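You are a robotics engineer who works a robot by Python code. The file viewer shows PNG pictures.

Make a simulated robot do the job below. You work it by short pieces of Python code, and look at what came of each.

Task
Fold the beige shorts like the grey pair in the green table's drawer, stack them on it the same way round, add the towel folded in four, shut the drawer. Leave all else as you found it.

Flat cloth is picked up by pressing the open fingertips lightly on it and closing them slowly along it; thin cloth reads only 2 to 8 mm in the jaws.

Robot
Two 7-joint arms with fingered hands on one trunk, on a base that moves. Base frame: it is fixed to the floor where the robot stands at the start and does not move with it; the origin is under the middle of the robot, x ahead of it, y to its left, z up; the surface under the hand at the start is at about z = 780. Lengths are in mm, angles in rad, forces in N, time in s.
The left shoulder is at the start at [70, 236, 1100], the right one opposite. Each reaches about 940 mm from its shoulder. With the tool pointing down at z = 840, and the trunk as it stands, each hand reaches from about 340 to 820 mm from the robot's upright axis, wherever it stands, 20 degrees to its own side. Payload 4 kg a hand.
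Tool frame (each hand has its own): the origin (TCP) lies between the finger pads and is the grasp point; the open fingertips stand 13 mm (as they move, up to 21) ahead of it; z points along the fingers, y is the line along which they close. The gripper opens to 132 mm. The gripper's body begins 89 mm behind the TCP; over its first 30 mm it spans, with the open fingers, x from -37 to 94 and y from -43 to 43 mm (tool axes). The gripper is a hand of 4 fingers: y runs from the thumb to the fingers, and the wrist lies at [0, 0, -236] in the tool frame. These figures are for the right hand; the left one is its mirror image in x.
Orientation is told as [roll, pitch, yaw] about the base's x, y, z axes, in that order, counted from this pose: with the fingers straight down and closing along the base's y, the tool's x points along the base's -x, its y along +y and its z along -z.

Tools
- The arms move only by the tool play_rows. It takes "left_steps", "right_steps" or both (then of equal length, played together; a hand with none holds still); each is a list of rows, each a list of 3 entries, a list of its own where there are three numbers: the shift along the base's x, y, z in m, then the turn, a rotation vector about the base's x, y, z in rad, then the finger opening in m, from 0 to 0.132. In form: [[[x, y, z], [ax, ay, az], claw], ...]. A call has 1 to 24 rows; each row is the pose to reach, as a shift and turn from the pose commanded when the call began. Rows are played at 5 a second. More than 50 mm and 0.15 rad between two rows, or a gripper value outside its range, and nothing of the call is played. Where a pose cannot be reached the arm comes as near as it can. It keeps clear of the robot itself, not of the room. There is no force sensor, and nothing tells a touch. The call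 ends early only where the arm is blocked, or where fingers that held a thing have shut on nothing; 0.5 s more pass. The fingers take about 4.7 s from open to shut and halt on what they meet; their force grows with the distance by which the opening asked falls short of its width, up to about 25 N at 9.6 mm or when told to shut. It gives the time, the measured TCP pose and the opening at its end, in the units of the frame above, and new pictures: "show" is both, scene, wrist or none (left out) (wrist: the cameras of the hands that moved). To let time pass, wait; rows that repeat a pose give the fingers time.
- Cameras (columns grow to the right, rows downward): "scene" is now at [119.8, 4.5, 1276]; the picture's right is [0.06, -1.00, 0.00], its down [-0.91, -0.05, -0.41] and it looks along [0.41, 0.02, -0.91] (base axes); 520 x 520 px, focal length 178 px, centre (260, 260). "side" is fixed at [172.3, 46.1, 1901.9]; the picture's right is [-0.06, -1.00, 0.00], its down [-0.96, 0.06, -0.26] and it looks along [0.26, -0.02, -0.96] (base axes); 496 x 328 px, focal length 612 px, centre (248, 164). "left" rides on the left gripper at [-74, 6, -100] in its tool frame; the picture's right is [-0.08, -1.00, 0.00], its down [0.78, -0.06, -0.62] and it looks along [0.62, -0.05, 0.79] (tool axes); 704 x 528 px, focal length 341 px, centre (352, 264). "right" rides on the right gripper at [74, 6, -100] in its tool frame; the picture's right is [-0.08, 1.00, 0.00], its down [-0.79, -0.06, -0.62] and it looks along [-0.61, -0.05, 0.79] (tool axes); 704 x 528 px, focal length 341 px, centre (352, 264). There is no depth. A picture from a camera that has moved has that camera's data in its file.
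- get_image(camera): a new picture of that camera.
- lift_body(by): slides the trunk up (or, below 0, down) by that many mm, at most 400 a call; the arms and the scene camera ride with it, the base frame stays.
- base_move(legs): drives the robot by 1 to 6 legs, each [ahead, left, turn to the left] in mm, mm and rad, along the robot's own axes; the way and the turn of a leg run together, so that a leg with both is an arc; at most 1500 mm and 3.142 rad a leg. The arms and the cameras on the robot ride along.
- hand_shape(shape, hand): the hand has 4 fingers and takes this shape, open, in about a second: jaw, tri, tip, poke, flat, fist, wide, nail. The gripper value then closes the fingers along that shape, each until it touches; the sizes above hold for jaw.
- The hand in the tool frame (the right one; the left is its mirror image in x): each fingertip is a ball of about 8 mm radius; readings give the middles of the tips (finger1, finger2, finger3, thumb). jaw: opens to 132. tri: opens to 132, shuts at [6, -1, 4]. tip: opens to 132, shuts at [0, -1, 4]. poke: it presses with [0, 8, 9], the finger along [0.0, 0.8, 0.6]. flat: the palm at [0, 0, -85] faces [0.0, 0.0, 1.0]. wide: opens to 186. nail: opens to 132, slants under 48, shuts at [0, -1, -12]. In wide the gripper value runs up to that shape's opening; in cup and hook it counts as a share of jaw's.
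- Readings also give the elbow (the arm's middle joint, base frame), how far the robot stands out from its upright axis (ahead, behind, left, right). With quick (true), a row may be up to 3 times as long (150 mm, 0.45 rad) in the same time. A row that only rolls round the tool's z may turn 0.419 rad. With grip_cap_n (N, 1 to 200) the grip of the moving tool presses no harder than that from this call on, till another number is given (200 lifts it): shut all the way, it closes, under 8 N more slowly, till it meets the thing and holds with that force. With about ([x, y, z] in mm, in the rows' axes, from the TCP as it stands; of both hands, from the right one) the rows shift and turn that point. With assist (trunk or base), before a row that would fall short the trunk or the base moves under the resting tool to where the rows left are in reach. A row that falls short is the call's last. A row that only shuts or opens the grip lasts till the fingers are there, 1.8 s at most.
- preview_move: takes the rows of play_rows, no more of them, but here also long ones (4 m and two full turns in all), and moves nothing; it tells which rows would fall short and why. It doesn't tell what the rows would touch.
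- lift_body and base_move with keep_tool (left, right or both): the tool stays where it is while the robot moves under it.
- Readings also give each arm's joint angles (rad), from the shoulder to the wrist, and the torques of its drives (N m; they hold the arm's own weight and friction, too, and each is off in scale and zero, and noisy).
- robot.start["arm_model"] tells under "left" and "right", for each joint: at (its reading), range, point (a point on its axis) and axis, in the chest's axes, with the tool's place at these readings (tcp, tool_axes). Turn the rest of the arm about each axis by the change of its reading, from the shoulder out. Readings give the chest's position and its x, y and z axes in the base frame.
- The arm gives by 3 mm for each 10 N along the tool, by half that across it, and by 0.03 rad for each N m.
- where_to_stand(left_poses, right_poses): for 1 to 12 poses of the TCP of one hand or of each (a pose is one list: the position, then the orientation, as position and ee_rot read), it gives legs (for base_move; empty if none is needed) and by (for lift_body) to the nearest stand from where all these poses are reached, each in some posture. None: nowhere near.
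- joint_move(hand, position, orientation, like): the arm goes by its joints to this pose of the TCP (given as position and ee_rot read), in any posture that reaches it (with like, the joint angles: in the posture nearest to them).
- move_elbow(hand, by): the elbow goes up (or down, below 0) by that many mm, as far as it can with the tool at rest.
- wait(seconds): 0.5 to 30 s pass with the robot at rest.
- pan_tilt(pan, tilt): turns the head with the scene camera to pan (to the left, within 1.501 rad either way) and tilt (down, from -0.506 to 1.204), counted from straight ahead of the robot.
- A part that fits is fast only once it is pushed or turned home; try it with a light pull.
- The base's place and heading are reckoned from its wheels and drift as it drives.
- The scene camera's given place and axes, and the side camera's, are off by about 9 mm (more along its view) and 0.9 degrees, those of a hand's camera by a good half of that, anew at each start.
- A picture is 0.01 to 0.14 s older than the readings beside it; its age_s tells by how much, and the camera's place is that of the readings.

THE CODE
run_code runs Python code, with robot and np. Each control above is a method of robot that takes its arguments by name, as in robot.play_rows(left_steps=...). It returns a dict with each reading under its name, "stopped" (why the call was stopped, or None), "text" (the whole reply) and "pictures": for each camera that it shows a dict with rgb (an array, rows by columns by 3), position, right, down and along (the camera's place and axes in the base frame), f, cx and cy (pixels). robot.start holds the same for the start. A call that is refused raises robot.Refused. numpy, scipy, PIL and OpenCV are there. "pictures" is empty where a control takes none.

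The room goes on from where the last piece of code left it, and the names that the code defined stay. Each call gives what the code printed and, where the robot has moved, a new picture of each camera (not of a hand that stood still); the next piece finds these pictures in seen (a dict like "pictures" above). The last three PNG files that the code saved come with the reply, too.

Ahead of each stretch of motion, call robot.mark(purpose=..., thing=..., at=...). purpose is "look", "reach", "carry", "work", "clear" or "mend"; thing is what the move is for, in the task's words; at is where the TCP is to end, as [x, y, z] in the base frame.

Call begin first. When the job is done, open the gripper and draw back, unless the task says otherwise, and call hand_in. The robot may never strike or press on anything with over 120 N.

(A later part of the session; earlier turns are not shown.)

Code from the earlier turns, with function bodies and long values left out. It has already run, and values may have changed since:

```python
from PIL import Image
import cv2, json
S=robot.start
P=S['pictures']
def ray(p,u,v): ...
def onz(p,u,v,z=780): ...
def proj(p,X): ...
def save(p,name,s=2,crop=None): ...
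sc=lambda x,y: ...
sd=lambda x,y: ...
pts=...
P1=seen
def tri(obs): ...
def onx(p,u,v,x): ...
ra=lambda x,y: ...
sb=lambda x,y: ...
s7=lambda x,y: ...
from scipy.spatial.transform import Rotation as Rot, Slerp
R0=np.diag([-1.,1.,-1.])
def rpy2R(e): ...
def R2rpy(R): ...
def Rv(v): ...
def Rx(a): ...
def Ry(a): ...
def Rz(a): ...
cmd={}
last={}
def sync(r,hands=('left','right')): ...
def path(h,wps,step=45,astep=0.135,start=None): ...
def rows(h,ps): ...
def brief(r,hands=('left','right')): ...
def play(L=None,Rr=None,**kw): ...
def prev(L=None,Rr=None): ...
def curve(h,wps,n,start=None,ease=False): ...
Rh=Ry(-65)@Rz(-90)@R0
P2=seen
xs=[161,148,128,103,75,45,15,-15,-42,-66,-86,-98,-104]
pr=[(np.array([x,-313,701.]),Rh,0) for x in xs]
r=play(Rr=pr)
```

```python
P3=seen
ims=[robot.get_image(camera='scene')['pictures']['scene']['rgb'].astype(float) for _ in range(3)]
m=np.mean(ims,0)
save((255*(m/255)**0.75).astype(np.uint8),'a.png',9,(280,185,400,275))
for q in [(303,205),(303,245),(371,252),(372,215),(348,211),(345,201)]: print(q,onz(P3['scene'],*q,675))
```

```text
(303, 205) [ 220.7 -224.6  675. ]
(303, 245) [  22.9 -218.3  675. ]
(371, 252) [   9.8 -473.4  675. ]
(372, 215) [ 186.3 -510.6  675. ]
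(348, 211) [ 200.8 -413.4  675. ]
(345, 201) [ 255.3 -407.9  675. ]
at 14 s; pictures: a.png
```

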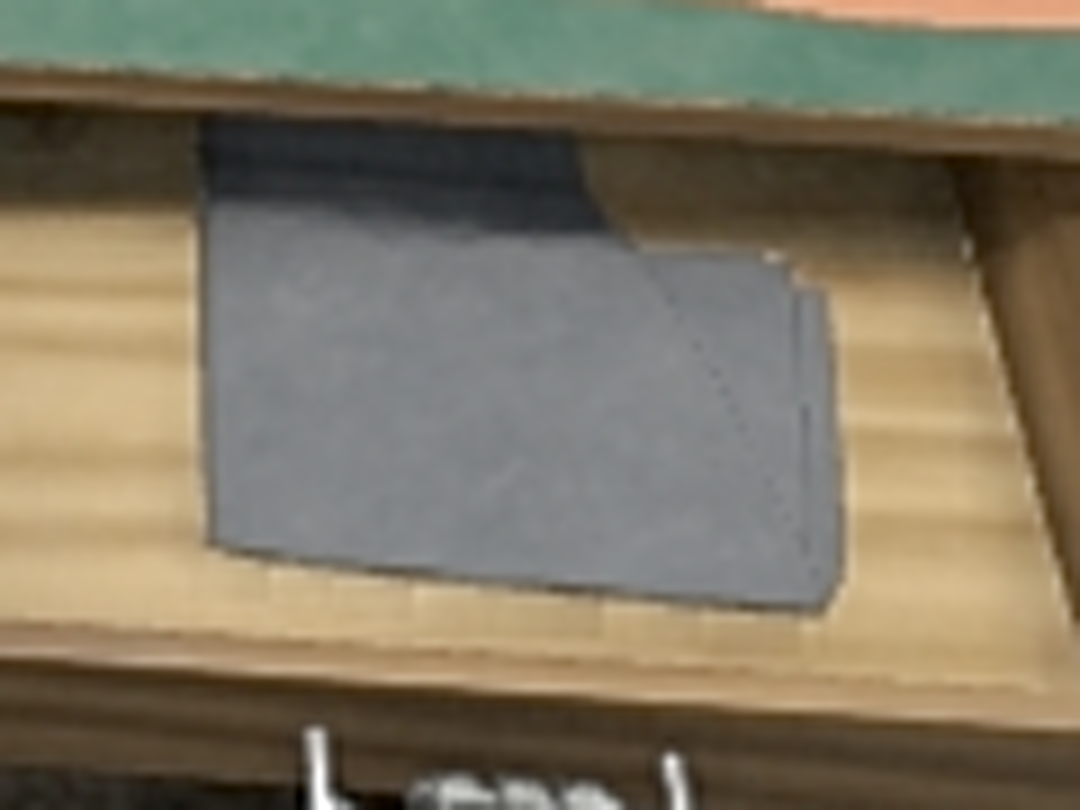

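```python
pr=[(np.array([x,-313,701.]),Rh,0) for x in (-120,-140,-160,-180,-200,-220,-240)]
prev(Rr=pr)
pr=[(np.array([x,-313,701.]),Ry(-65-i*1.5)@Rz(-90)@R0,0) for i,x in enumerate((-120,-140,-160,-180,-200,-220,-240))]
prev(Rr=pr)
print([onz(P3['side'],*q,z) for z in (660,670) for q in [(380,305),(381,327),(287,312),(283,320)]])
```

```text
every row is in reach
right fingertips at the last pose, as now bent (base frame): [[-235.0, -290.0, 704.0], [-235.0, -313.0, 704.0], [-235.0, -336.0, 704.0], [-246.0, -313.0, 686.0]]
every row is in reach
right fingertips at the last pose, as now bent (base frame): [[-235.0, -290.0, 705.0], [-235.0, -313.0, 705.0], [-235.0, -336.0, 705.0], [-243.0, -313.0, 686.0]]
[array([ 204.1, -217.6,  660. ]), array([ 162.1, -214.5,  660. ]), array([202.4, -32.9, 660. ]), array([187.6, -23.8, 660. ]), array([ 203.8, -215.5,  670. ]), array([ 162.2, -212.5,  670. ]), array([202.1, -32.3, 670. ]), array([187.5, -23.3, 670. ])]
at 14 s; pictures: scene, side
```

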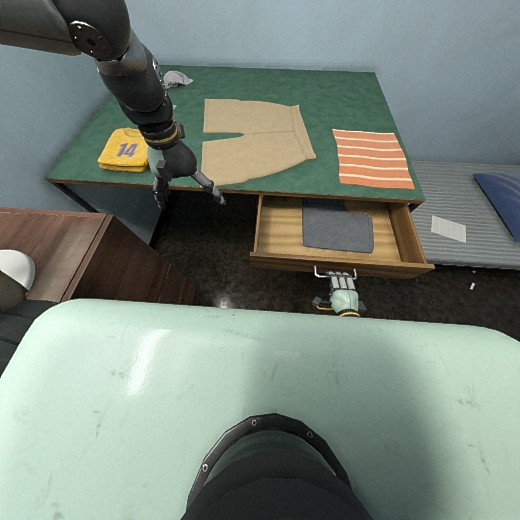

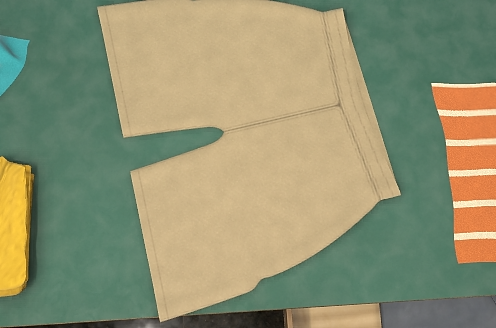

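```python
robot.mark(purpose="work",thing="drawer",at=[-204,-313,701])
pr=[(np.array([x,-313,701.]),Rh,0) for x in (-112,-127,-143,-158,-171,-183,-194,-204)]
r=play(Rr=pr)
print(r['right_fingertips'])
P4=r['pictures']
im=robot.get_image(camera='scene')['pictures']['scene']
save((255*(im['rgb']/255)**0.75).astype(np.uint8),'a.png',9,(280,185,410,295))
```

```text
t 15.8 stopped None base [-443.7, -81.9, 0.006] chest z 1098.7
  right [-202.9, -313.8, 703.4] [1.14, -0.004, -1.573] gap 9.0 q [-0.775, 0.93, -1.145, 2.419, 1.333, 0.026, 0.122] elbow [-521.0, -577.9, 925.1] tq [-6.68, 4.41, -3.58, 5.72, -0.68, -0.28, 0.02]
[[22.7, 4.6, 5.4], [0.5, 4.8, 3.7], [-23.6, 5.3, 3.9], [0.0, -16.1, 2.4]]
at 16 s; pictures: scene, right, side, a.png
```

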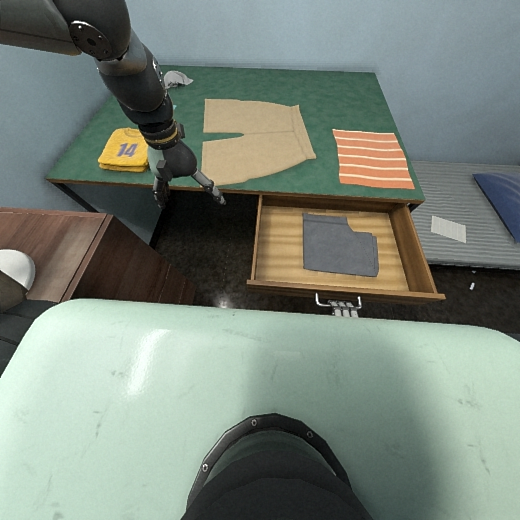

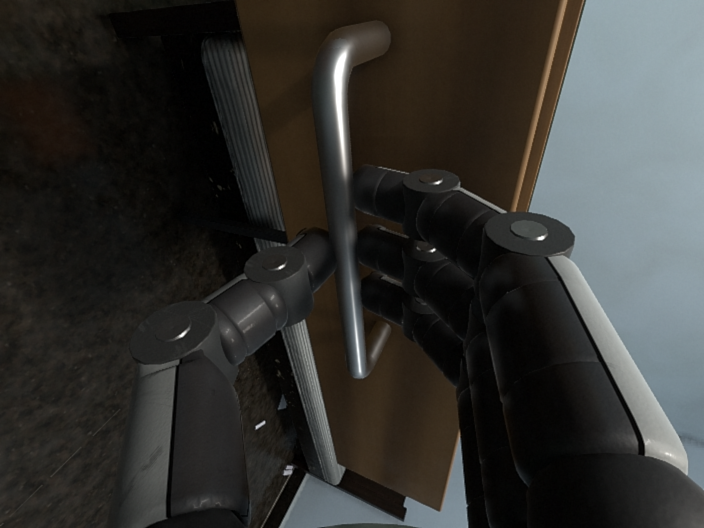

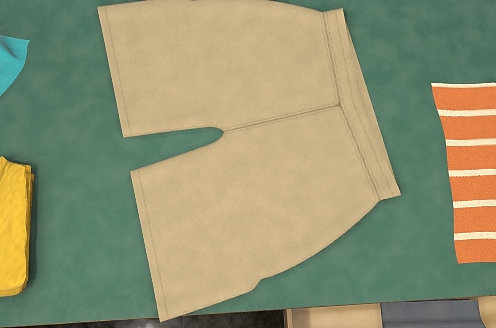

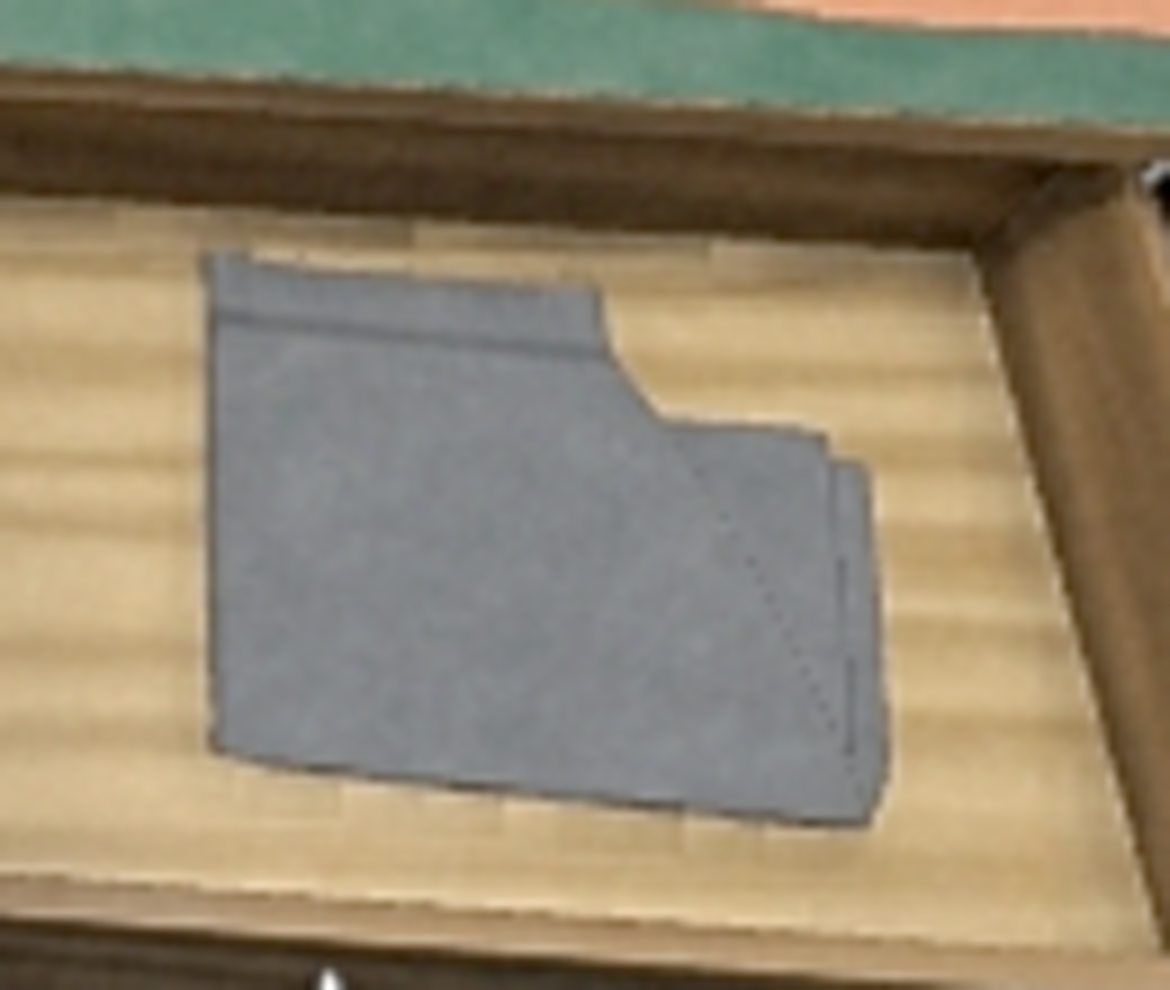

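```python
from scipy.optimize import least_squares
def rect(p,z,x0,x1,y0,y1,s=1.0,grid=50,gam=1.0,rgb=None):
    xs=np.arange(x1,x0,-1/s); ys=np.arange(y1,y0,-1/s)
    X,Y=np.meshgrid(xs,ys,indexing='ij')
    d=np.stack([X,Y,np.full_like(X,z)],-1)-np.array(p['position']); a=d@np.array(p['along'])
    a=np.where(a<1,1e-3,a)
    u=p['cx']+p['f']*(d@np.array(p['right']))/a; v=p['cy']+p['f']*(d@np.array(p['down']))/a
    src=p['rgb'] if rgb is None else rgb
    im=cv2.remap(np.ascontiguousarray(src).astype(np.uint8),u.astype(np.float32),v.astype(np.float32),cv2.INTER_CUBIC)
    if gam!=1: im=(255*(im/255)**gam).astype(np.uint8)
    if grid:
        ov=im.copy()
        for x in range(int(np.ceil(x0/grid))*grid,int(x1)+1,grid):
            i=int(round((x1-x)*s)); cv2.line(ov,(0,i),(im.shape[1],i),(255,255,255),1)
        for y in range(int(np.ceil(y0/grid))*grid,int(y1)+1,grid):
            j=int(round((y1-y)*s)); cv2.line(ov,(j,0),(j,im.shape[0]),(255,255,255),1)
        im=cv2.addWeighted(im,0.8,ov,0.2,0)
        for x in range(int(np.ceil(x0/grid))*grid,int(x1)+1,grid): cv2.putText(im,str(x),(2,int((x1-x)*s)-2),0,0.42,(255,255,0),1,cv2.LINE_AA)
        for y in range(int(np.ceil(y0/grid))*grid,int(y1)+1,grid): cv2.putText(im,str(y),(int((y1-y)*s)+2,12),0,0.42,(255,255,0),1,cv2.LINE_AA)
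    return im
def png(im,n): Image.fromarray(im).save(n)
def adj(p,c):
    """c: shift (camera axes) + small turn (camera axes)"""
    B=np.array([p['right'],p['down'],p['along']]).T; B2=B@Rv(c[3:6]); q=dict(p)
    q['position']=np.array(p['position'])+B@c[:3]; q['right'],q['down'],q['along']=B2.T
    return q
# scene camera against hand-camera points (start frame)
ref={'waist far':(787,-181.5),'crotch':(533,73),'waist seam mid':(572,-153),'towel far left':(606,-338),'hem near in':(468.6,241.7),'hem near out':(189,194),'waist near':(394,-251),'towel near left':(259,-338),'towel near right':(248,-616)}
def res(c):
    q=adj(P['scene'],c); e=[proj(q,[*ref[k],781])-sc(*pts[k][0]) for k in ref]
    return np.r_[np.ravel(e),c[:3]/9*0.7,c[3:]/0.016*0.7]
cs=least_squares(res,np.zeros(6),x_scale=[5,5,5,.01,.01,.01]).x; print(cs[:3],np.degrees(cs[3:]),res(cs))
def res2(c):
    q=adj(P['side'],c); e=[proj(q,[*ref[k],781])-sd(*pts[k][1]) for k in ref if pts[k][1]]
    return np.r_[np.ravel(e),c[:3]/9*1.5,c[3:]/0.016*1.5]
cd=least_squares(res2,np.zeros(6),x_scale=[5,5,5,.01,.01,.01]).x; print(cd[:3],np.degrees(cd[3:]),res2(cd))
SC=lambda p:adj(p,cs)
SD=lambda p:adj(p,cd)
m=np.mean([robot.get_image(camera='scene')['pictures']['scene']['rgb'].astype(float) for _ in range(4)],0)
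png(rect(SC(im),665,-150,300,-620,-100,2,gam=0.8,rgb=m),'a.png')
png(rect(SD(P4['side']),665,120,300,-620,-100,2,gam=0.8),'b.png')
png(rect(SD(P4['side']),781,150,870,-460,450,1.2),'c.png')
```

```text
[-5.4  1.9 -8.6] [ 0.5 -0.1 -1. ] [-1.  -0.1 -0.8 -0.9 -1.4  0.2 -0.2  0.2  2.2 -2.4  1.1  2.5 -1.1 -1.3
  0.1 -0.5  0.5  1.6 -0.4  0.1 -0.7  0.4 -0.1 -0.8]
[ 2.8  6.7 10.2] [-0.1 -0.1 -0.5] [-0.6 -2.7 -1.1  0.3 -1.9  1.7  0.4  1.6  2.  -1.9  2.2  1.  -0.7 -1.1
 -0.4  1.3  0.5  1.1  1.7 -0.2 -0.2 -0.8]
Traceback (most recent call last):
  File "code15", line 42, in <module>
    png(rect(SD(P4['side']),665,120,300,-620,-100,2,gam=0.8),'b.png')
                ~~^^^^^^^^
KeyError: 'side'
at 16 s; pictures: a.png
```

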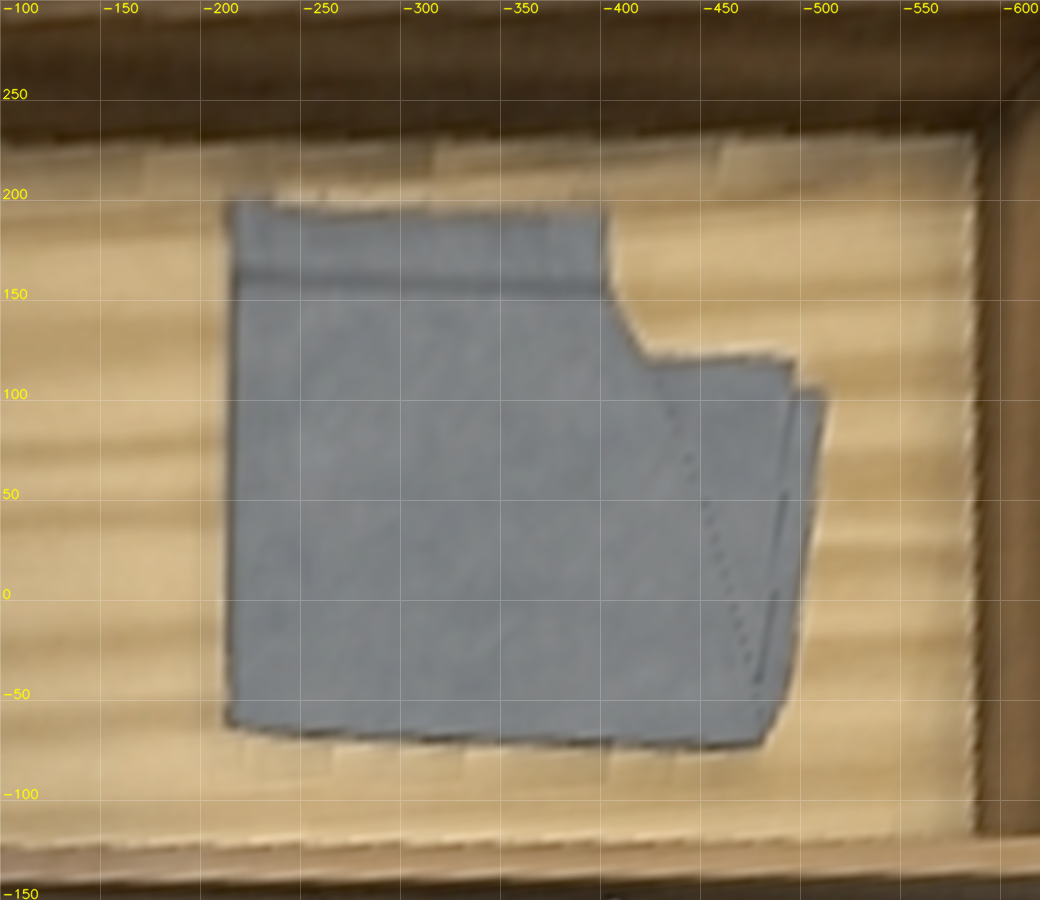

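```python
side0=robot.get_image(camera='side')['pictures']['side']
png(rect(SD(side0),665,120,300,-620,-100,2,gam=0.8),'b.png')
png(rect(SD(side0),781,150,870,-460,450,1.3),'c.png')
AM=S['arm_model']
def fk(h,q,full=False):
    m=AM[h]; R=np.eye(3); t=np.zeros(3); pts_=[]
    for i in range(7):
        p=np.array(m['point'][i]); a=np.array(m['axis'][i]); pts_.append(R@p+t)
        Ri=Rv(a/np.linalg.norm(a)*(q[i]-m['at'][i])); t=R@(p-Ri@p)+t; R=R@Ri
    P_=R@np.array(m['tcp'])+t; Q=R@np.array(m['tool_axes']).T
    return (P_,Q,pts_) if full else (P_,Q)
def ik(h,pos,R,base,q0,w=0.5):
    """base=(x,y,heading,chest z)"""
    B=Rv([0,0,base[2]]); pc=B.T@(np.array(pos,float)-[base[0],base[1],base[3]])-[3.6+3,0,-4]; Rc=B.T@R
    lo,hi=np.array(AM[h]['range']).T; lo=lo+0.03; hi=hi-0.03
    def f(q):
        a,b=fk(h,q); return np.r_[a-pc,300*Rot.from_matrix(b@Rc.T).as_rotvec(),w*(q-q0)]
    s=least_squares(f,np.clip(q0,lo+1e-3,hi-1e-3),bounds=(lo,hi),max_nfev=60)
    return s.x,np.linalg.norm(s.fun[:6])
qL0=np.array(S['left_joint angles']);qR0=np.array(S['right_joint angles'])
RL=Rz(100)@R0
for bx in (-60,-20,20,60):
  for cz in (1100,1200,1300):
    o=[]
    for h,q0,ps in (('left',qL0,[(245,170,792),(520,215,1060),(785,265,800)]),('right',qR0,[(425,-215,792),(585,-190,950),(755,-160,800)])):
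        q=q0
        for p in ps:
            q,e=ik(h,p,RL,(bx,20,0,cz),q); o.append(round(e))
    print(bx,cz,o)
```

```text
-60 1100 [20, 0, 80, 0, 0, 60]
-60 1200 [0, 0, 84, 0, 0, 65]
-60 1300 [0, 0, 101, 0, 0, 81]
-20 1100 [49, 0, 52, 0, 0, 33]
-20 1200 [11, 0, 56, 0, 0, 37]
-20 1300 [0, 0, 72, 0, 0, 52]
20 1100 [76, 0, 25, 0, 0, 6]
20 1200 [34, 0, 28, 0, 0, 9]
20 1300 [0, 0, 43, 0, 0, 24]
60 1100 [100, 0, 0, 0, 0, 0]
60 1200 [55, 0, 1, 0, 0, 0]
60 1300 [0, 0, 15, 0, 0, 0]
at 16 s; pictures: b.png, c.png
```

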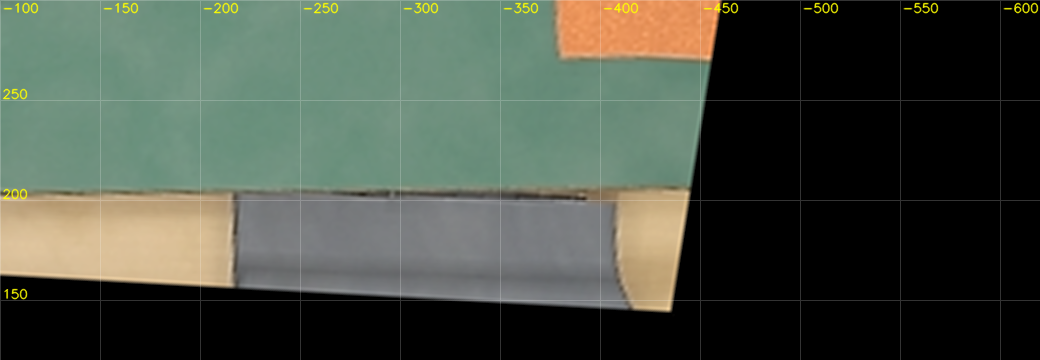

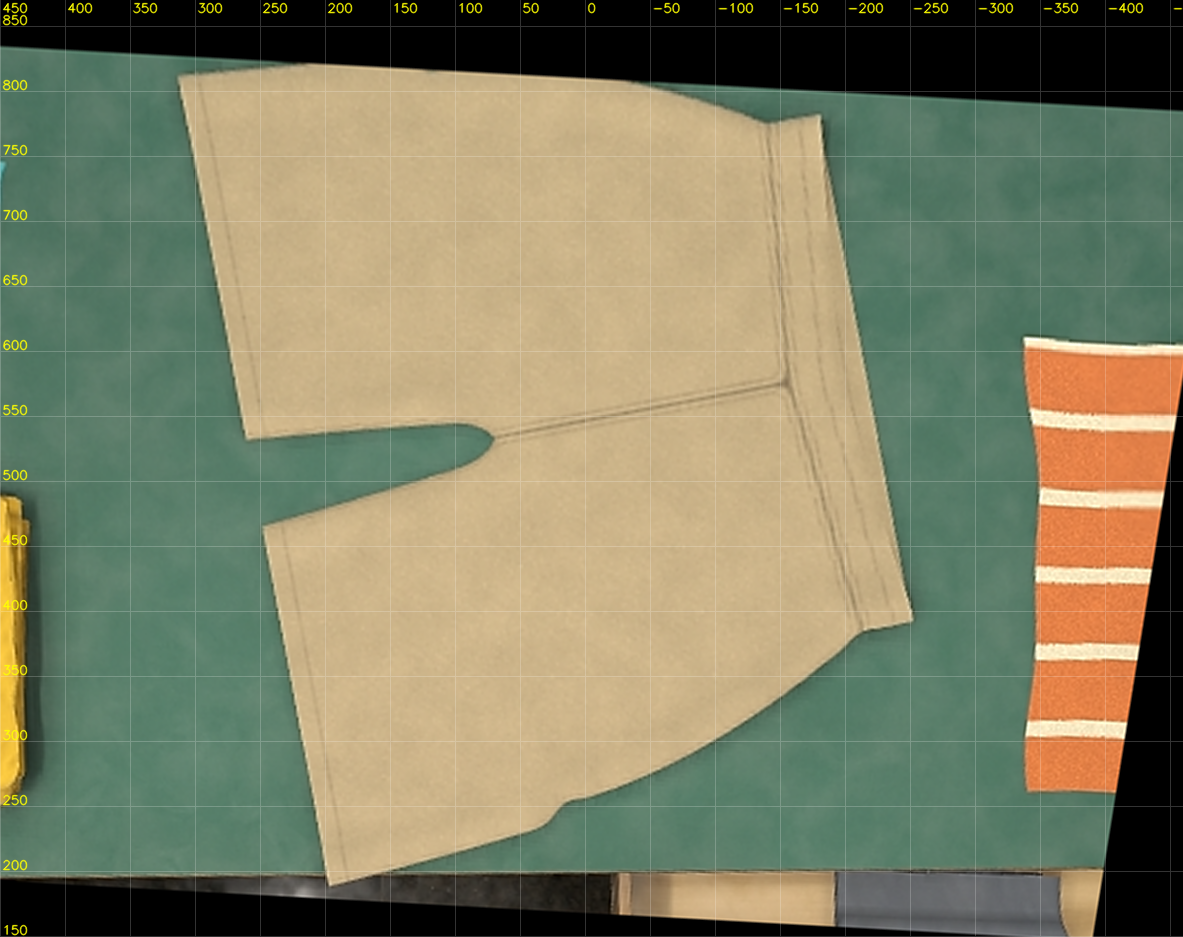

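```python
b=np.array(last['robot x, y, heading'])
def rel(p,bx,by,dz=0): return np.array(p,float)-[bx,by,dz]+[b[0],b[1],0]
for bx,dz in ((-20,200),(20,100),(20,0),(60,100)):
    print('--',bx,dz)
    prev(L=[(rel(p,bx,20,dz),RL,50) for p in [(300,170,900),(245,170,792),(520,215,1060),(700,265,900),(785,265,800)]])
rng=np.random.default_rng(0)
lo,hi=np.array(AM['left']['range']).T
for i in range(8):
    q,e=ik('left',(785,265,800),RL,(20,20,0,1100),rng.uniform(lo,hi),w=0.01); print(np.round(q,2).tolist(),round(e,1))
```

```text
-- -20 200
left hand would fall short: row 5 (row 5: joint 3 at its end (1 is at the shoulder); short by 129.0 mm and 0.0 rad; no clear posture reaches the last pose from here; it does with the base 100.0 mm ahead and 0.0 to the left and the trunk moved by -150.0; with assist the robot looks for a place from which the rows are in reach)
left fingertips at the last pose, as now bent (base frame): [[284.0, 173.0, 595.0], [288.0, 150.0, 595.0], [292.0, 127.0, 595.0], [436.0, 176.0, 596.0]]
-- 20 100
left hand would fall short: row 1, 2, 3, 5 (row 1: joint 4 at its end (1 is at the shoulder); short by 79.0 mm and 0.611 rad; the last pose is in reach with the trunk moved by -50.0 mm; with assist the robot looks for a place from which the rows are in reach)
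left fingertips at the last pose, as now bent (base frame): [[244.0, 173.0, 695.0], [248.0, 150.0, 695.0], [252.0, 127.0, 695.0], [396.0, 176.0, 696.0]]
-- 20 0
left hand would fall short: row 1, 2, 3, 5 (row 1: joint 4 at its end (1 is at the shoulder); short by 57.0 mm and 0.559 rad; another posture of the arm reaches the last pose; with assist the robot looks for a place from which the rows are in reach)
left fingertips at the last pose, as now bent (base frame): [[244.0, 173.0, 795.0], [248.0, 150.0, 795.0], [252.0, 127.0, 795.0], [396.0, 176.0, 796.0]]
-- 60 100
left hand would fall short: row 1, 2, 3 (row 1: joint 4 at its end (1 is at the shoulder); short by 125.0 mm and 0.855 rad; another posture of the arm reaches the last pose; with assist the robot looks for a place from which the rows are in reach)
left fingertips at the last pose, as now bent (base frame): [[204.0, 173.0, 695.0], [208.0, 150.0, 695.0], [212.0, 127.0, 695.0], [356.0, 176.0, 696.0]]
[1.5, 0.21, -2.54, 0.06, 1.44, 1.98, 1.44] 125.1
[1.5, -0.18, 2.54, 0.06, -1.44, 1.98, -1.12] 125.5
[1.5, -0.18, 2.54, 0.06, -1.44, 1.98, -1.12] 125.5
[-1.12, 2.54, 0.82, 1.38, -0.88, 0.38, -0.55] 120.4
[-1.12, 2.54, 0.82, 1.38, -0.88, 0.38, -0.55] 120.4
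[-1.12, 2.54, 0.82, 1.38, -0.88, 0.38, -0.55] 120.4
[1.78, -0.01, -2.54, 0.57, 1.44, 1.98, -2.97] 510.1
[1.7, 0.04, -2.54, 0.42, -1.12, 0.9, -0.84] 25.0
at 16 s; pictures: scene, side
```

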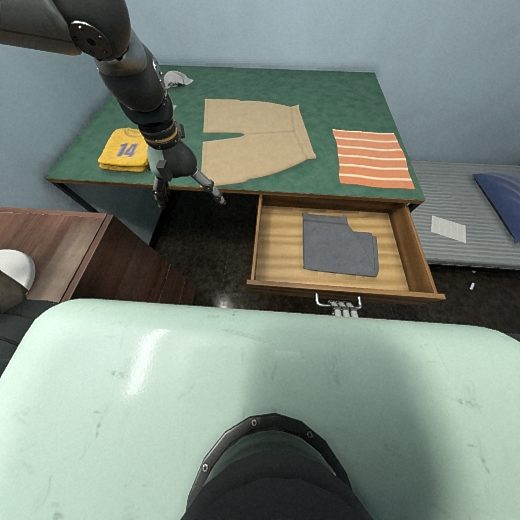

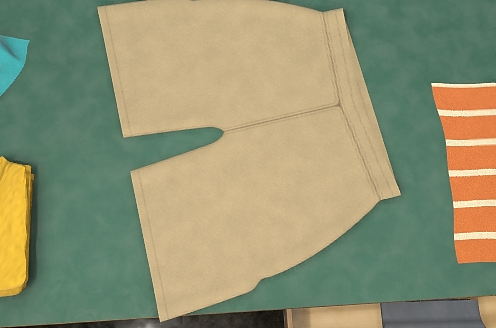

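```python
robot.mark(purpose="work",thing="drawer",at=[76,-313,701])
xs=[-198,-183,-160,-130,-96,-62,-28,4,32,55,69,76]
pr=[(np.array([x,-313,701.]),Rh,0) for x in xs]
r=play(Rr=pr)
robot.mark(purpose="clear",thing="drawer handle",at=[60,-297,850])
RR0=Rz(15)@R0
pr=path('right',[(None,None,40)])
pr+=path('right',[((48,-313,714),Rh,44,2)],start=pr[-1])
Rm=Rv(Rot.from_matrix(RR0@Rh.T).as_rotvec()*0.35)@Rh
pr+=curve('right',[((25,-310,785),Rm,46),((60,-297,850),RR0,46)],15,start=pr[-1])
prev(Rr=pr)
```

```text
t 18.5 stopped None base [-443.7, -81.9, 0.006] chest z 1099.6
  right [76.2, -312.8, 698.4] [1.143, -0.002, -1.571] gap 0.0 q [-0.14, 0.806, -0.789, 2.169, 0.768, -0.674, 0.417] elbow [-383.1, -551.1, 842.9] tq [13.44, 7.57, 9.67, 12.97, 2.41, 3.35, -0.07]
every row is in reach
right fingertips at the last pose, as now bent (base frame): [[40.0, -313.0, 851.0], [59.0, -296.0, 846.0], [84.0, -301.0, 851.0], [62.0, -308.0, 849.0]]
at 19 s; pictures: scene, right, side
```

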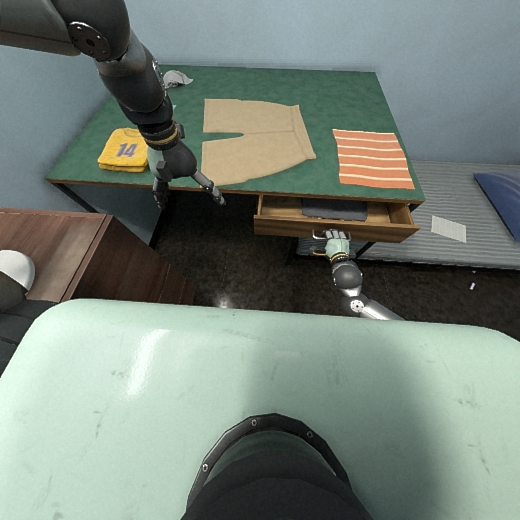

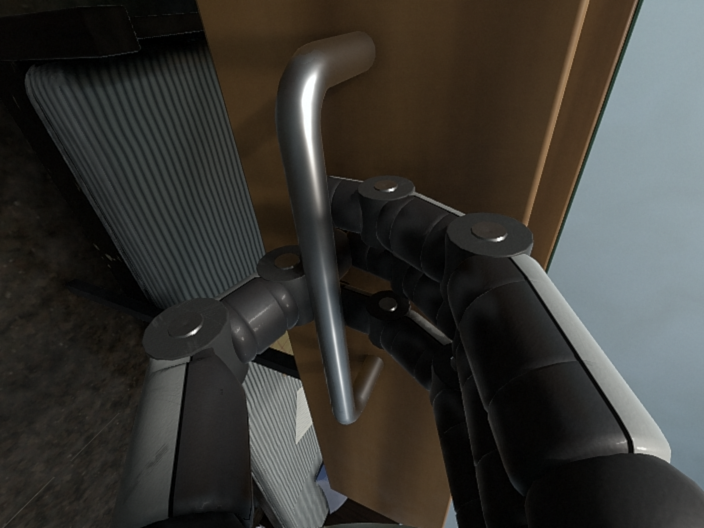

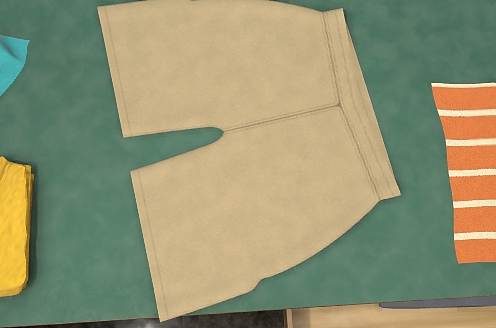

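```python
pr=path('right',[((70,-313,702),None,46)])
pr+=path('right',[((70,-313,702),None,46,1),((18,-313,722),Rh,46,3)],start=pr[-1])
pr+=curve('right',[((5,-310,785),Rm,46),((60,-297,850),RR0,46)],15,start=pr[-1])
# let the fingers open first
r=play(Rr=path('right',[(None,None,46)]))
r=play(Rr=pr[1:])
```

```text
t 19.8 stopped None base [-443.7, -82.0, 0.006] chest z 1099.6
  right [76.8, -313.1, 704.9] [1.145, 0.002, -1.569] gap 51.0 q [-0.136, 0.813, -0.782, 2.182, 0.761, -0.688, 0.422] elbow [-382.1, -553.1, 844.0] tq [8.44, 7.31, 5.31, 8.44, 0.88, 1.15, -0.01]
t: 21.8
left_position: [-3.5, 129.7, 940.4]
left_ee_rot: [-0.002, -0.005, 0.009]
left_finger_gap: 132.0
left_shape: jaw
left_fingertips: [[-23.6, 73.8, 5.0], [0.3, 74.4, 5.3], [23.2, 74.2, 5.5], [-0.3, -75.4, 4.1]]
left_joint angles: [2.457, 0.698, -2.178, 2.147, -1.227, 0.545, -1.798]
left_joint torques: [15.95, -4.41, 6.32, -3.55, 0.04, -0.07, -0.17]
left_elbow: [-183.0, 359.9, 1308.0]
right_position: [7.1, -312.1, 761.1]
right_ee_rot: [0.949, -0.168, -1.239]
right_finger_gap: 46.2
right_shape: jaw
right_fingertips: [[23.1, 31.6, 4.9], [-0.1, 30.7, 5.7], [-22.8, 31.3, 5.4], [0.0, -33.8, 2.9]]
right_joint angles: [-0.143, 1.319, -0.749, 2.513, 0.384, -0.855, 0.714]
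right_joint torques: [6.32, 11.08, 4.69, 6.65, 1.03, 0.49, -0.01]
right_elbow: [-361.2, -647.1, 989.8]
right hand out of reach, approached as far as the arm can: row 8 (row 8: joint 4 at its end (1 is at the shoulder); short by 10.0 mm and 0.105 rad)
right joints allow a turn about the tool's z of: [2.269, -3.665]
trunk travel left (down, up): [-579.0, 361.0]
robot x, y, heading: [-443.7, -81.9, 0.006]
stands out: [540.0, 290.0, 520.0, 640.0]
chest position: [-440.4, -81.2, 1099.5]
chest axes: [[1.0, 0.0075, -0.0022], [-0.0075, 1.0, 0.0005], [0.0022, -0.0005, 1.0]]
head pan, tilt: [0.059, 1.141]
at 22 s; pictures: scene, right, side
```

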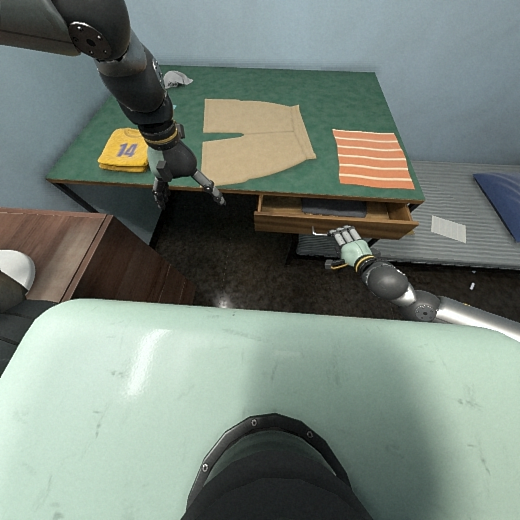

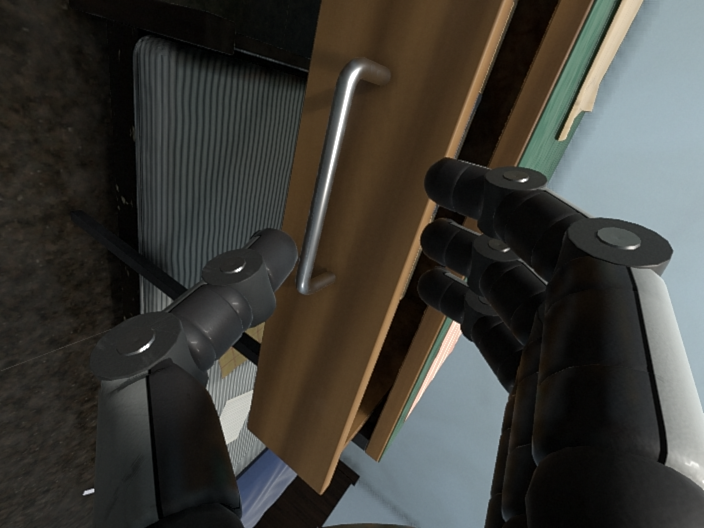

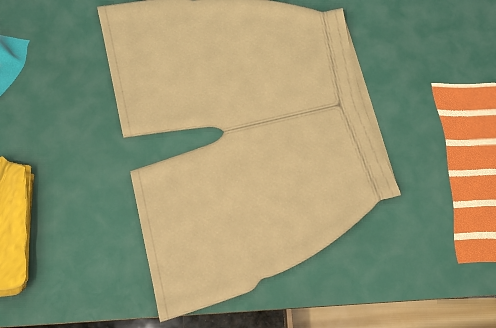

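```python
cmd['right'][2]=46
p0,Rc,_=cmd['right']
Rm=Rv(Rot.from_matrix(RR0@Rc.T).as_rotvec()*0.25)@Rc
pr=curve('right',[((60,-312,815),Rm,46),((100,-297,860),RR0,46)],13)
r=prev(Rr=pr)
if 'every row' in r['text']:
    robot.mark(purpose="reach",thing="beige shorts",at=[100,-297,860])
    r=play(Rr=pr)
```

```text
every row is in reach
right fingertips at the last pose, as now bent (base frame): [[70.0, -273.0, 855.0], [92.0, -267.0, 854.0], [114.0, -261.0, 855.0], [109.0, -329.0, 856.0]]
t 25.5 stopped None base [-443.7, -82.0, 0.006] chest z 1099.8
  right [100.4, -296.4, 859.1] [0.007, -0.002, 0.262] gap 46.2 q [1.923, 0.681, -1.85, 1.733, -1.468, 0.26, 0.775] elbow [-95.0, -508.9, 1192.2] tq [20.31, -1.28, 7.52, -0.54, 0.07, -0.17, -0.05]
at 26 s; pictures: scene, right, side
```

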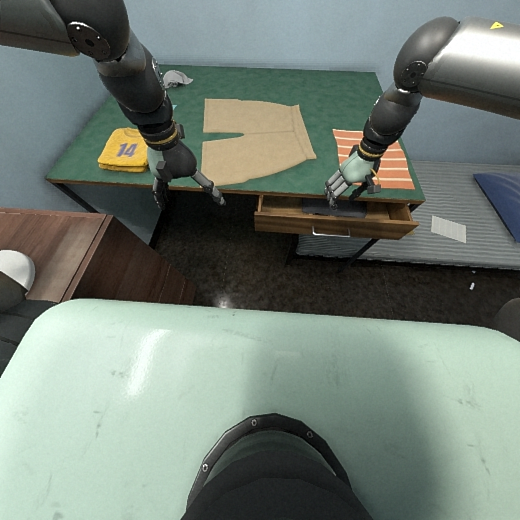

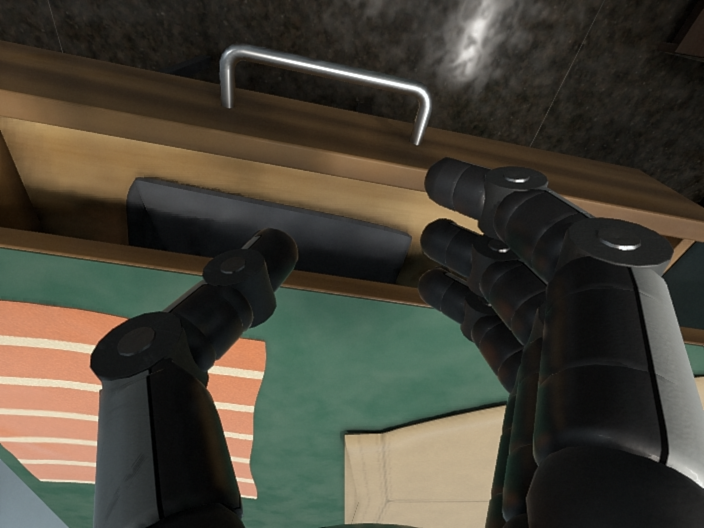

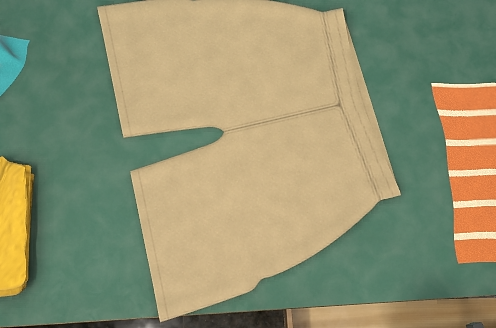

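```python
P5=seen
print('handle now',onz(P5['right'],330,68,702),'front',onz(P5['right'],228,106,701),onz(P5['right'],418,143,701))
robot.mark(purpose="reach",thing="beige shorts",at=[415,-215,900])
r=robot.lift_body(by=100)
r=robot.base_move(legs=[[345,70,-0.006]]); sync(r); brief(r)
```

```text
handle now [  67.6 -316.5  702. ] front [ 104.1 -384.1  701. ] [ 104.9 -244.1  701. ]
t 30.4 stopped None base [-98.3, -6.9, 0.008] chest z 1199.4
  left [344.4, 202.7, 1040.1] [-0.004, -0.003, 0.009] gap 132.0 q [2.461, 0.7, -2.178, 2.15, -1.227, 0.546, -1.796] elbow [161.9, 433.0, 1408.2] tq [15.89, -4.35, 6.49, -3.39, 0.03, -0.08, -0.14]
  right [447.4, -224.6, 959.1] [0.007, 0.0, 0.26] gap 46.2 q [1.934, 0.681, -1.864, 1.737, -1.459, 0.267, 0.777] elbow [250.1, -436.0, 1294.0] tq [21.28, -1.37, 7.7, -0.53, -0.09, -0.08, -0.04]
at 30 s; pictures: scene, right, left, side
```

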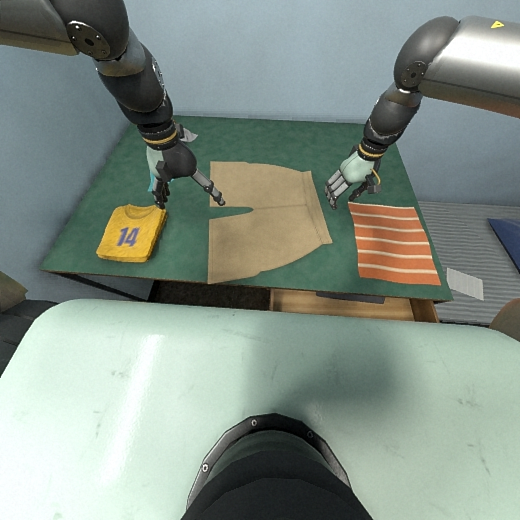

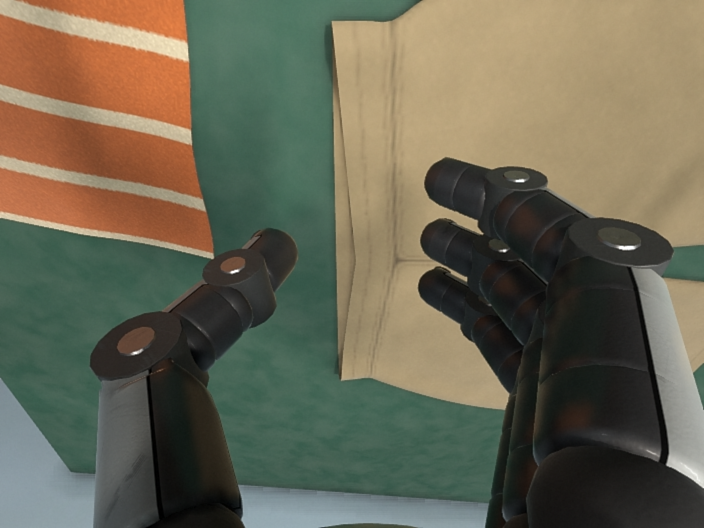

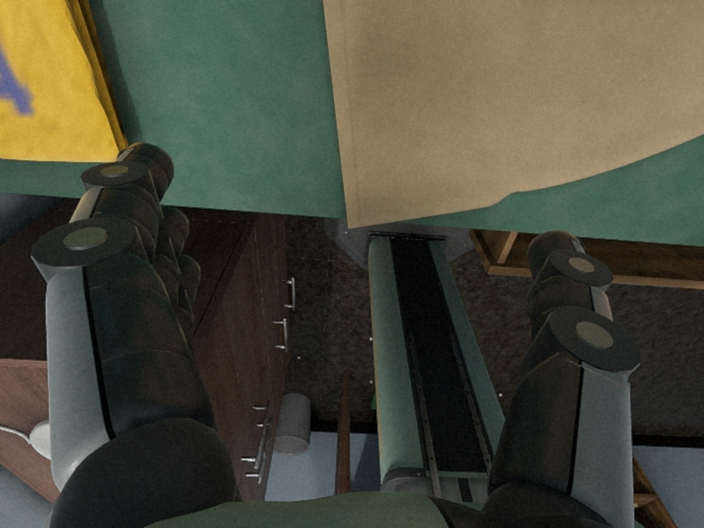

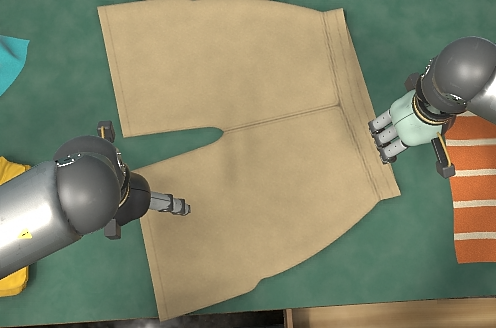

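```python
P6=seen
print('waist near',onz(P6['right'],331.5,21),'waist far',onz(P6['right'],341,380),'seam',onz(P6['right'],398,260),'notch',onz(P6['right'],392,21),'towel',onz(P6['right'],213,259))
print('hem near',onz(P6['left'],349,228),'hem',onz(P6['left'],323,2),'side',onz(P6['left'],490,203),'edge',onz(P6['left'],250,211),onz(P6['left'],690,245))
RLq=Rz(15)@R0; RRq=Rz(11)@R0
pl=curve('left',[((270,175,930),Rz(9)@R0,80),((224,152,835),RLq,46)],14)
pr=curve('right',[((425,-215,890),None,46),((410,-207,835),RRq,46)],14)
r=prev(L=pl,Rr=pr)
prev(L=[(np.array([224,152,792.]),RLq,46)],Rr=[(np.array([410,-207,792.]),RRq,46)])
```

```text
waist near [ 390.4 -247.7  780. ] waist far [ 799.3 -174.   780. ] seam [ 577.4 -150.7  780. ] notch [ 383.  -207.8  780. ] towel [ 609.9 -338.3  780. ]
hem near [193.8 192.5 780. ] hem [412.3 232.2 780. ] side [242.   30.5 780. ] edge [207.4 311.8 780. ] [ 205.4 -245.8  780. ]
every row is in reach
left fingertips at the last pose, as now bent (base frame): [[225.0, 229.0, 831.0], [203.0, 223.0, 831.0], [181.0, 218.0, 831.0], [242.0, 79.0, 832.0]]
right fingertips at the last pose, as now bent (base frame): [[381.0, -181.0, 830.0], [403.0, -177.0, 829.0], [426.0, -172.0, 830.0], [416.0, -239.0, 832.0]]
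every row is in reach
left fingertips at the last pose, as now bent (base frame): [[225.0, 229.0, 788.0], [203.0, 223.0, 788.0], [181.0, 218.0, 788.0], [242.0, 79.0, 789.0]]
right fingertips at the last pose, as now bent (base frame): [[381.0, -181.0, 787.0], [403.0, -177.0, 786.0], [426.0, -172.0, 787.0], [416.0, -239.0, 789.0]]
at 30 s; pictures: scene, side
```

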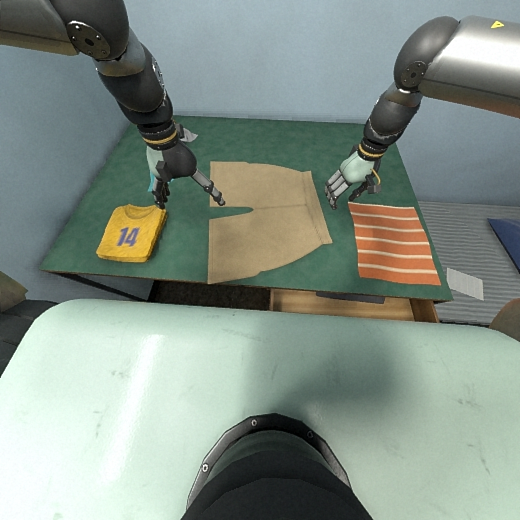

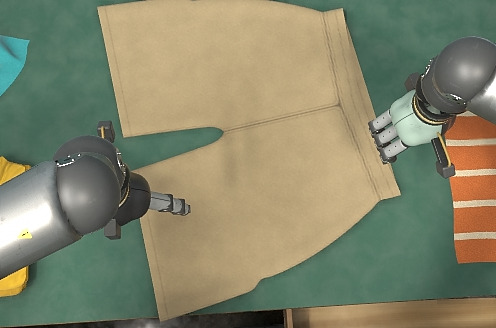

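```python
robot.mark(purpose="reach",thing="beige shorts",at=[410,-207,793])
r=play(L=pl,Rr=pr)
```

```text
t 34.2 stopped None base [-98.3, -7.0, 0.008] chest z 1200.2
  left [223.1, 151.6, 835.8] [0.004, -0.005, 0.264] gap 46.5 q [1.929, 0.548, -2.203, 2.471, -1.063, -0.14, -1.093] elbow [268.0, 389.0, 1291.9] tq [16.22, -2.0, 5.25, 1.39, -0.04, -0.02, -0.13]
  right [409.5, -207.3, 835.4] [0.004, -0.002, 0.194] gap 46.2 q [1.817, 0.653, -2.079, 1.864, -1.171, 0.084, 0.993] elbow [265.0, -429.9, 1257.0] tq [20.41, -1.26, 6.99, 0.37, -0.03, -0.06, -0.06]
at 34 s; pictures: scene, right, left, side
```

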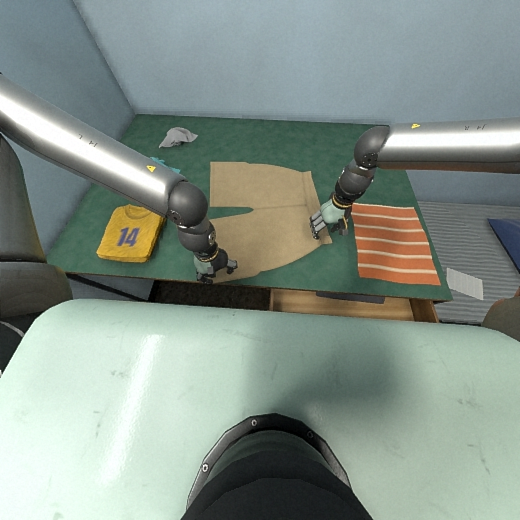

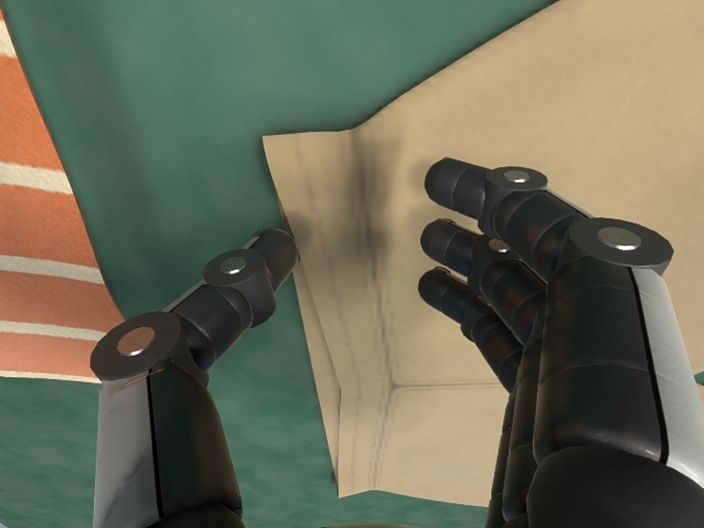

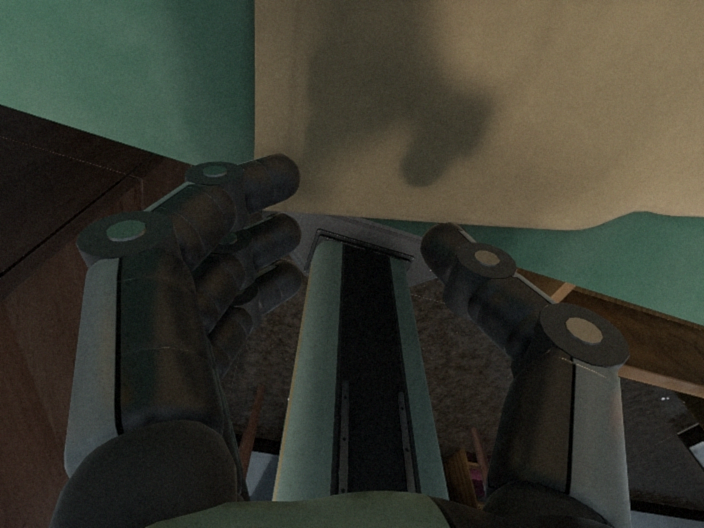

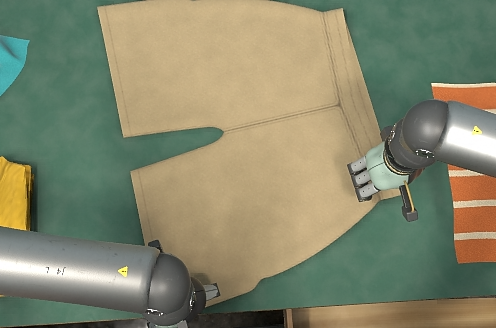

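```python
P7=seen; r7=dict(last)
def tips(r,h):
    R=rpy2R(r[h+'_ee_rot']); return np.array(r[h+'_position'])+np.array(r[h+'_fingertips'])@R.T
for h in ('right','left'):
    im=P7[h]['rgb'].copy(); im=(255*(im/255)**0.6).astype(np.uint8)
    im=cv2.resize(im,None,fx=3,fy=3,interpolation=cv2.INTER_CUBIC)
    for t in tips(r7,h):
        u=proj(P7[h],t); d=(t-P7[h]['position'])@P7[h]['along']
        cv2.circle(im,(int(u[0]*3+1),int(u[1]*3+1)),int(3*341*8/d),(255,0,0),1); print(h,u,341*8/d)
    png(im[330:1000,600:1600],h+'.png')
print('waist near',tri([(P6['right'],331.5,21),(P7['right'],262,136)]))
print('notch',tri([(P6['right'],392,21),(P7['right'],352,129)]))
print('seam',tri([(P6['right'],398,260),(P7['right'],391,385)]))
print('far',tri([(P6['right'],341,380),(P7['right'],339,498)]))
print('notch L',tri([(P6['left'],516,191),(P7['left'],640,211)]))
for z in (775,780,785):
    print(z,'edge P6',onz(P6['left'],250,211,z),'P7',onz(P7['left'],2,104,z),onz(P7['left'],185,163,z),onz(P7['left'],690,317,z),'hem',onz(P7['left'],255,5,z),onz(P7['left'],255,150,z),'side',onz(P7['left'],300,211,z),onz(P7['left'],570,229,z))
```

```text
right [441.4 178.9] 24.158763166615586
right [433.3 236.3] 21.33946455034017
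right [431.2 282.3] 19.277626078204616
right [262.2 251.3] 21.201240607105195
left [264.4 181.6] 24.341537800349293
left [268.2 240.5] 21.63674958471001
left [274.2 284.8] 19.532489937053356
left [439.6 256.7] 21.501323996224457
waist near (array([ 389.7, -248.2,  784.6]), [array([-0.9, -1.1]), array([1.7, 1.2])])
notch (array([ 382.7, -209.1,  782.5]), [array([-1.3, -0.8]), array([2.2, 1. ])])
seam (array([ 575.1, -154.1,  782.9]), [array([-2.2, -0.5]), array([2.9, 0.7])])
far (array([ 767.6, -179.1,  800.9]), [array([-0.2, -0.1]), array([0.3, 0.1])])
notch L (array([258.5,   4.2, 776.3]), [array([-0.1, -0.5]), array([0. , 1.1])])
775 edge P6 [204.5 313.2 775. ] P7 [205.9 308.5 775. ] [205.1 231.7 775. ] [208.1 -94.2 775. ] hem [277.4 210.1 775. ] [222.8 200.8 775. ] side [198.3 172.8 775. ] [237.3  30.3 775. ]
780 edge P6 [207.4 311.8 780. ] P7 [208.6 304.4 780. ] [207.8 230.  780. ] [210.7 -85.8 780. ] hem [277.9 209.1 780. ] [225.  200.1 780. ] side [201.2 172.9 780. ] [238.9  34.9 780. ]
785 edge P6 [210.3 310.3 785. ] P7 [211.3 300.3 785. ] [210.5 228.2 785. ] [213.3 -77.3 785. ] hem [278.3 208.  785. ] [227.1 199.3 785. ] side [204.1 173.  785. ] [240.6  39.4 785. ]
at 34 s; pictures: right.png, left.png
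```

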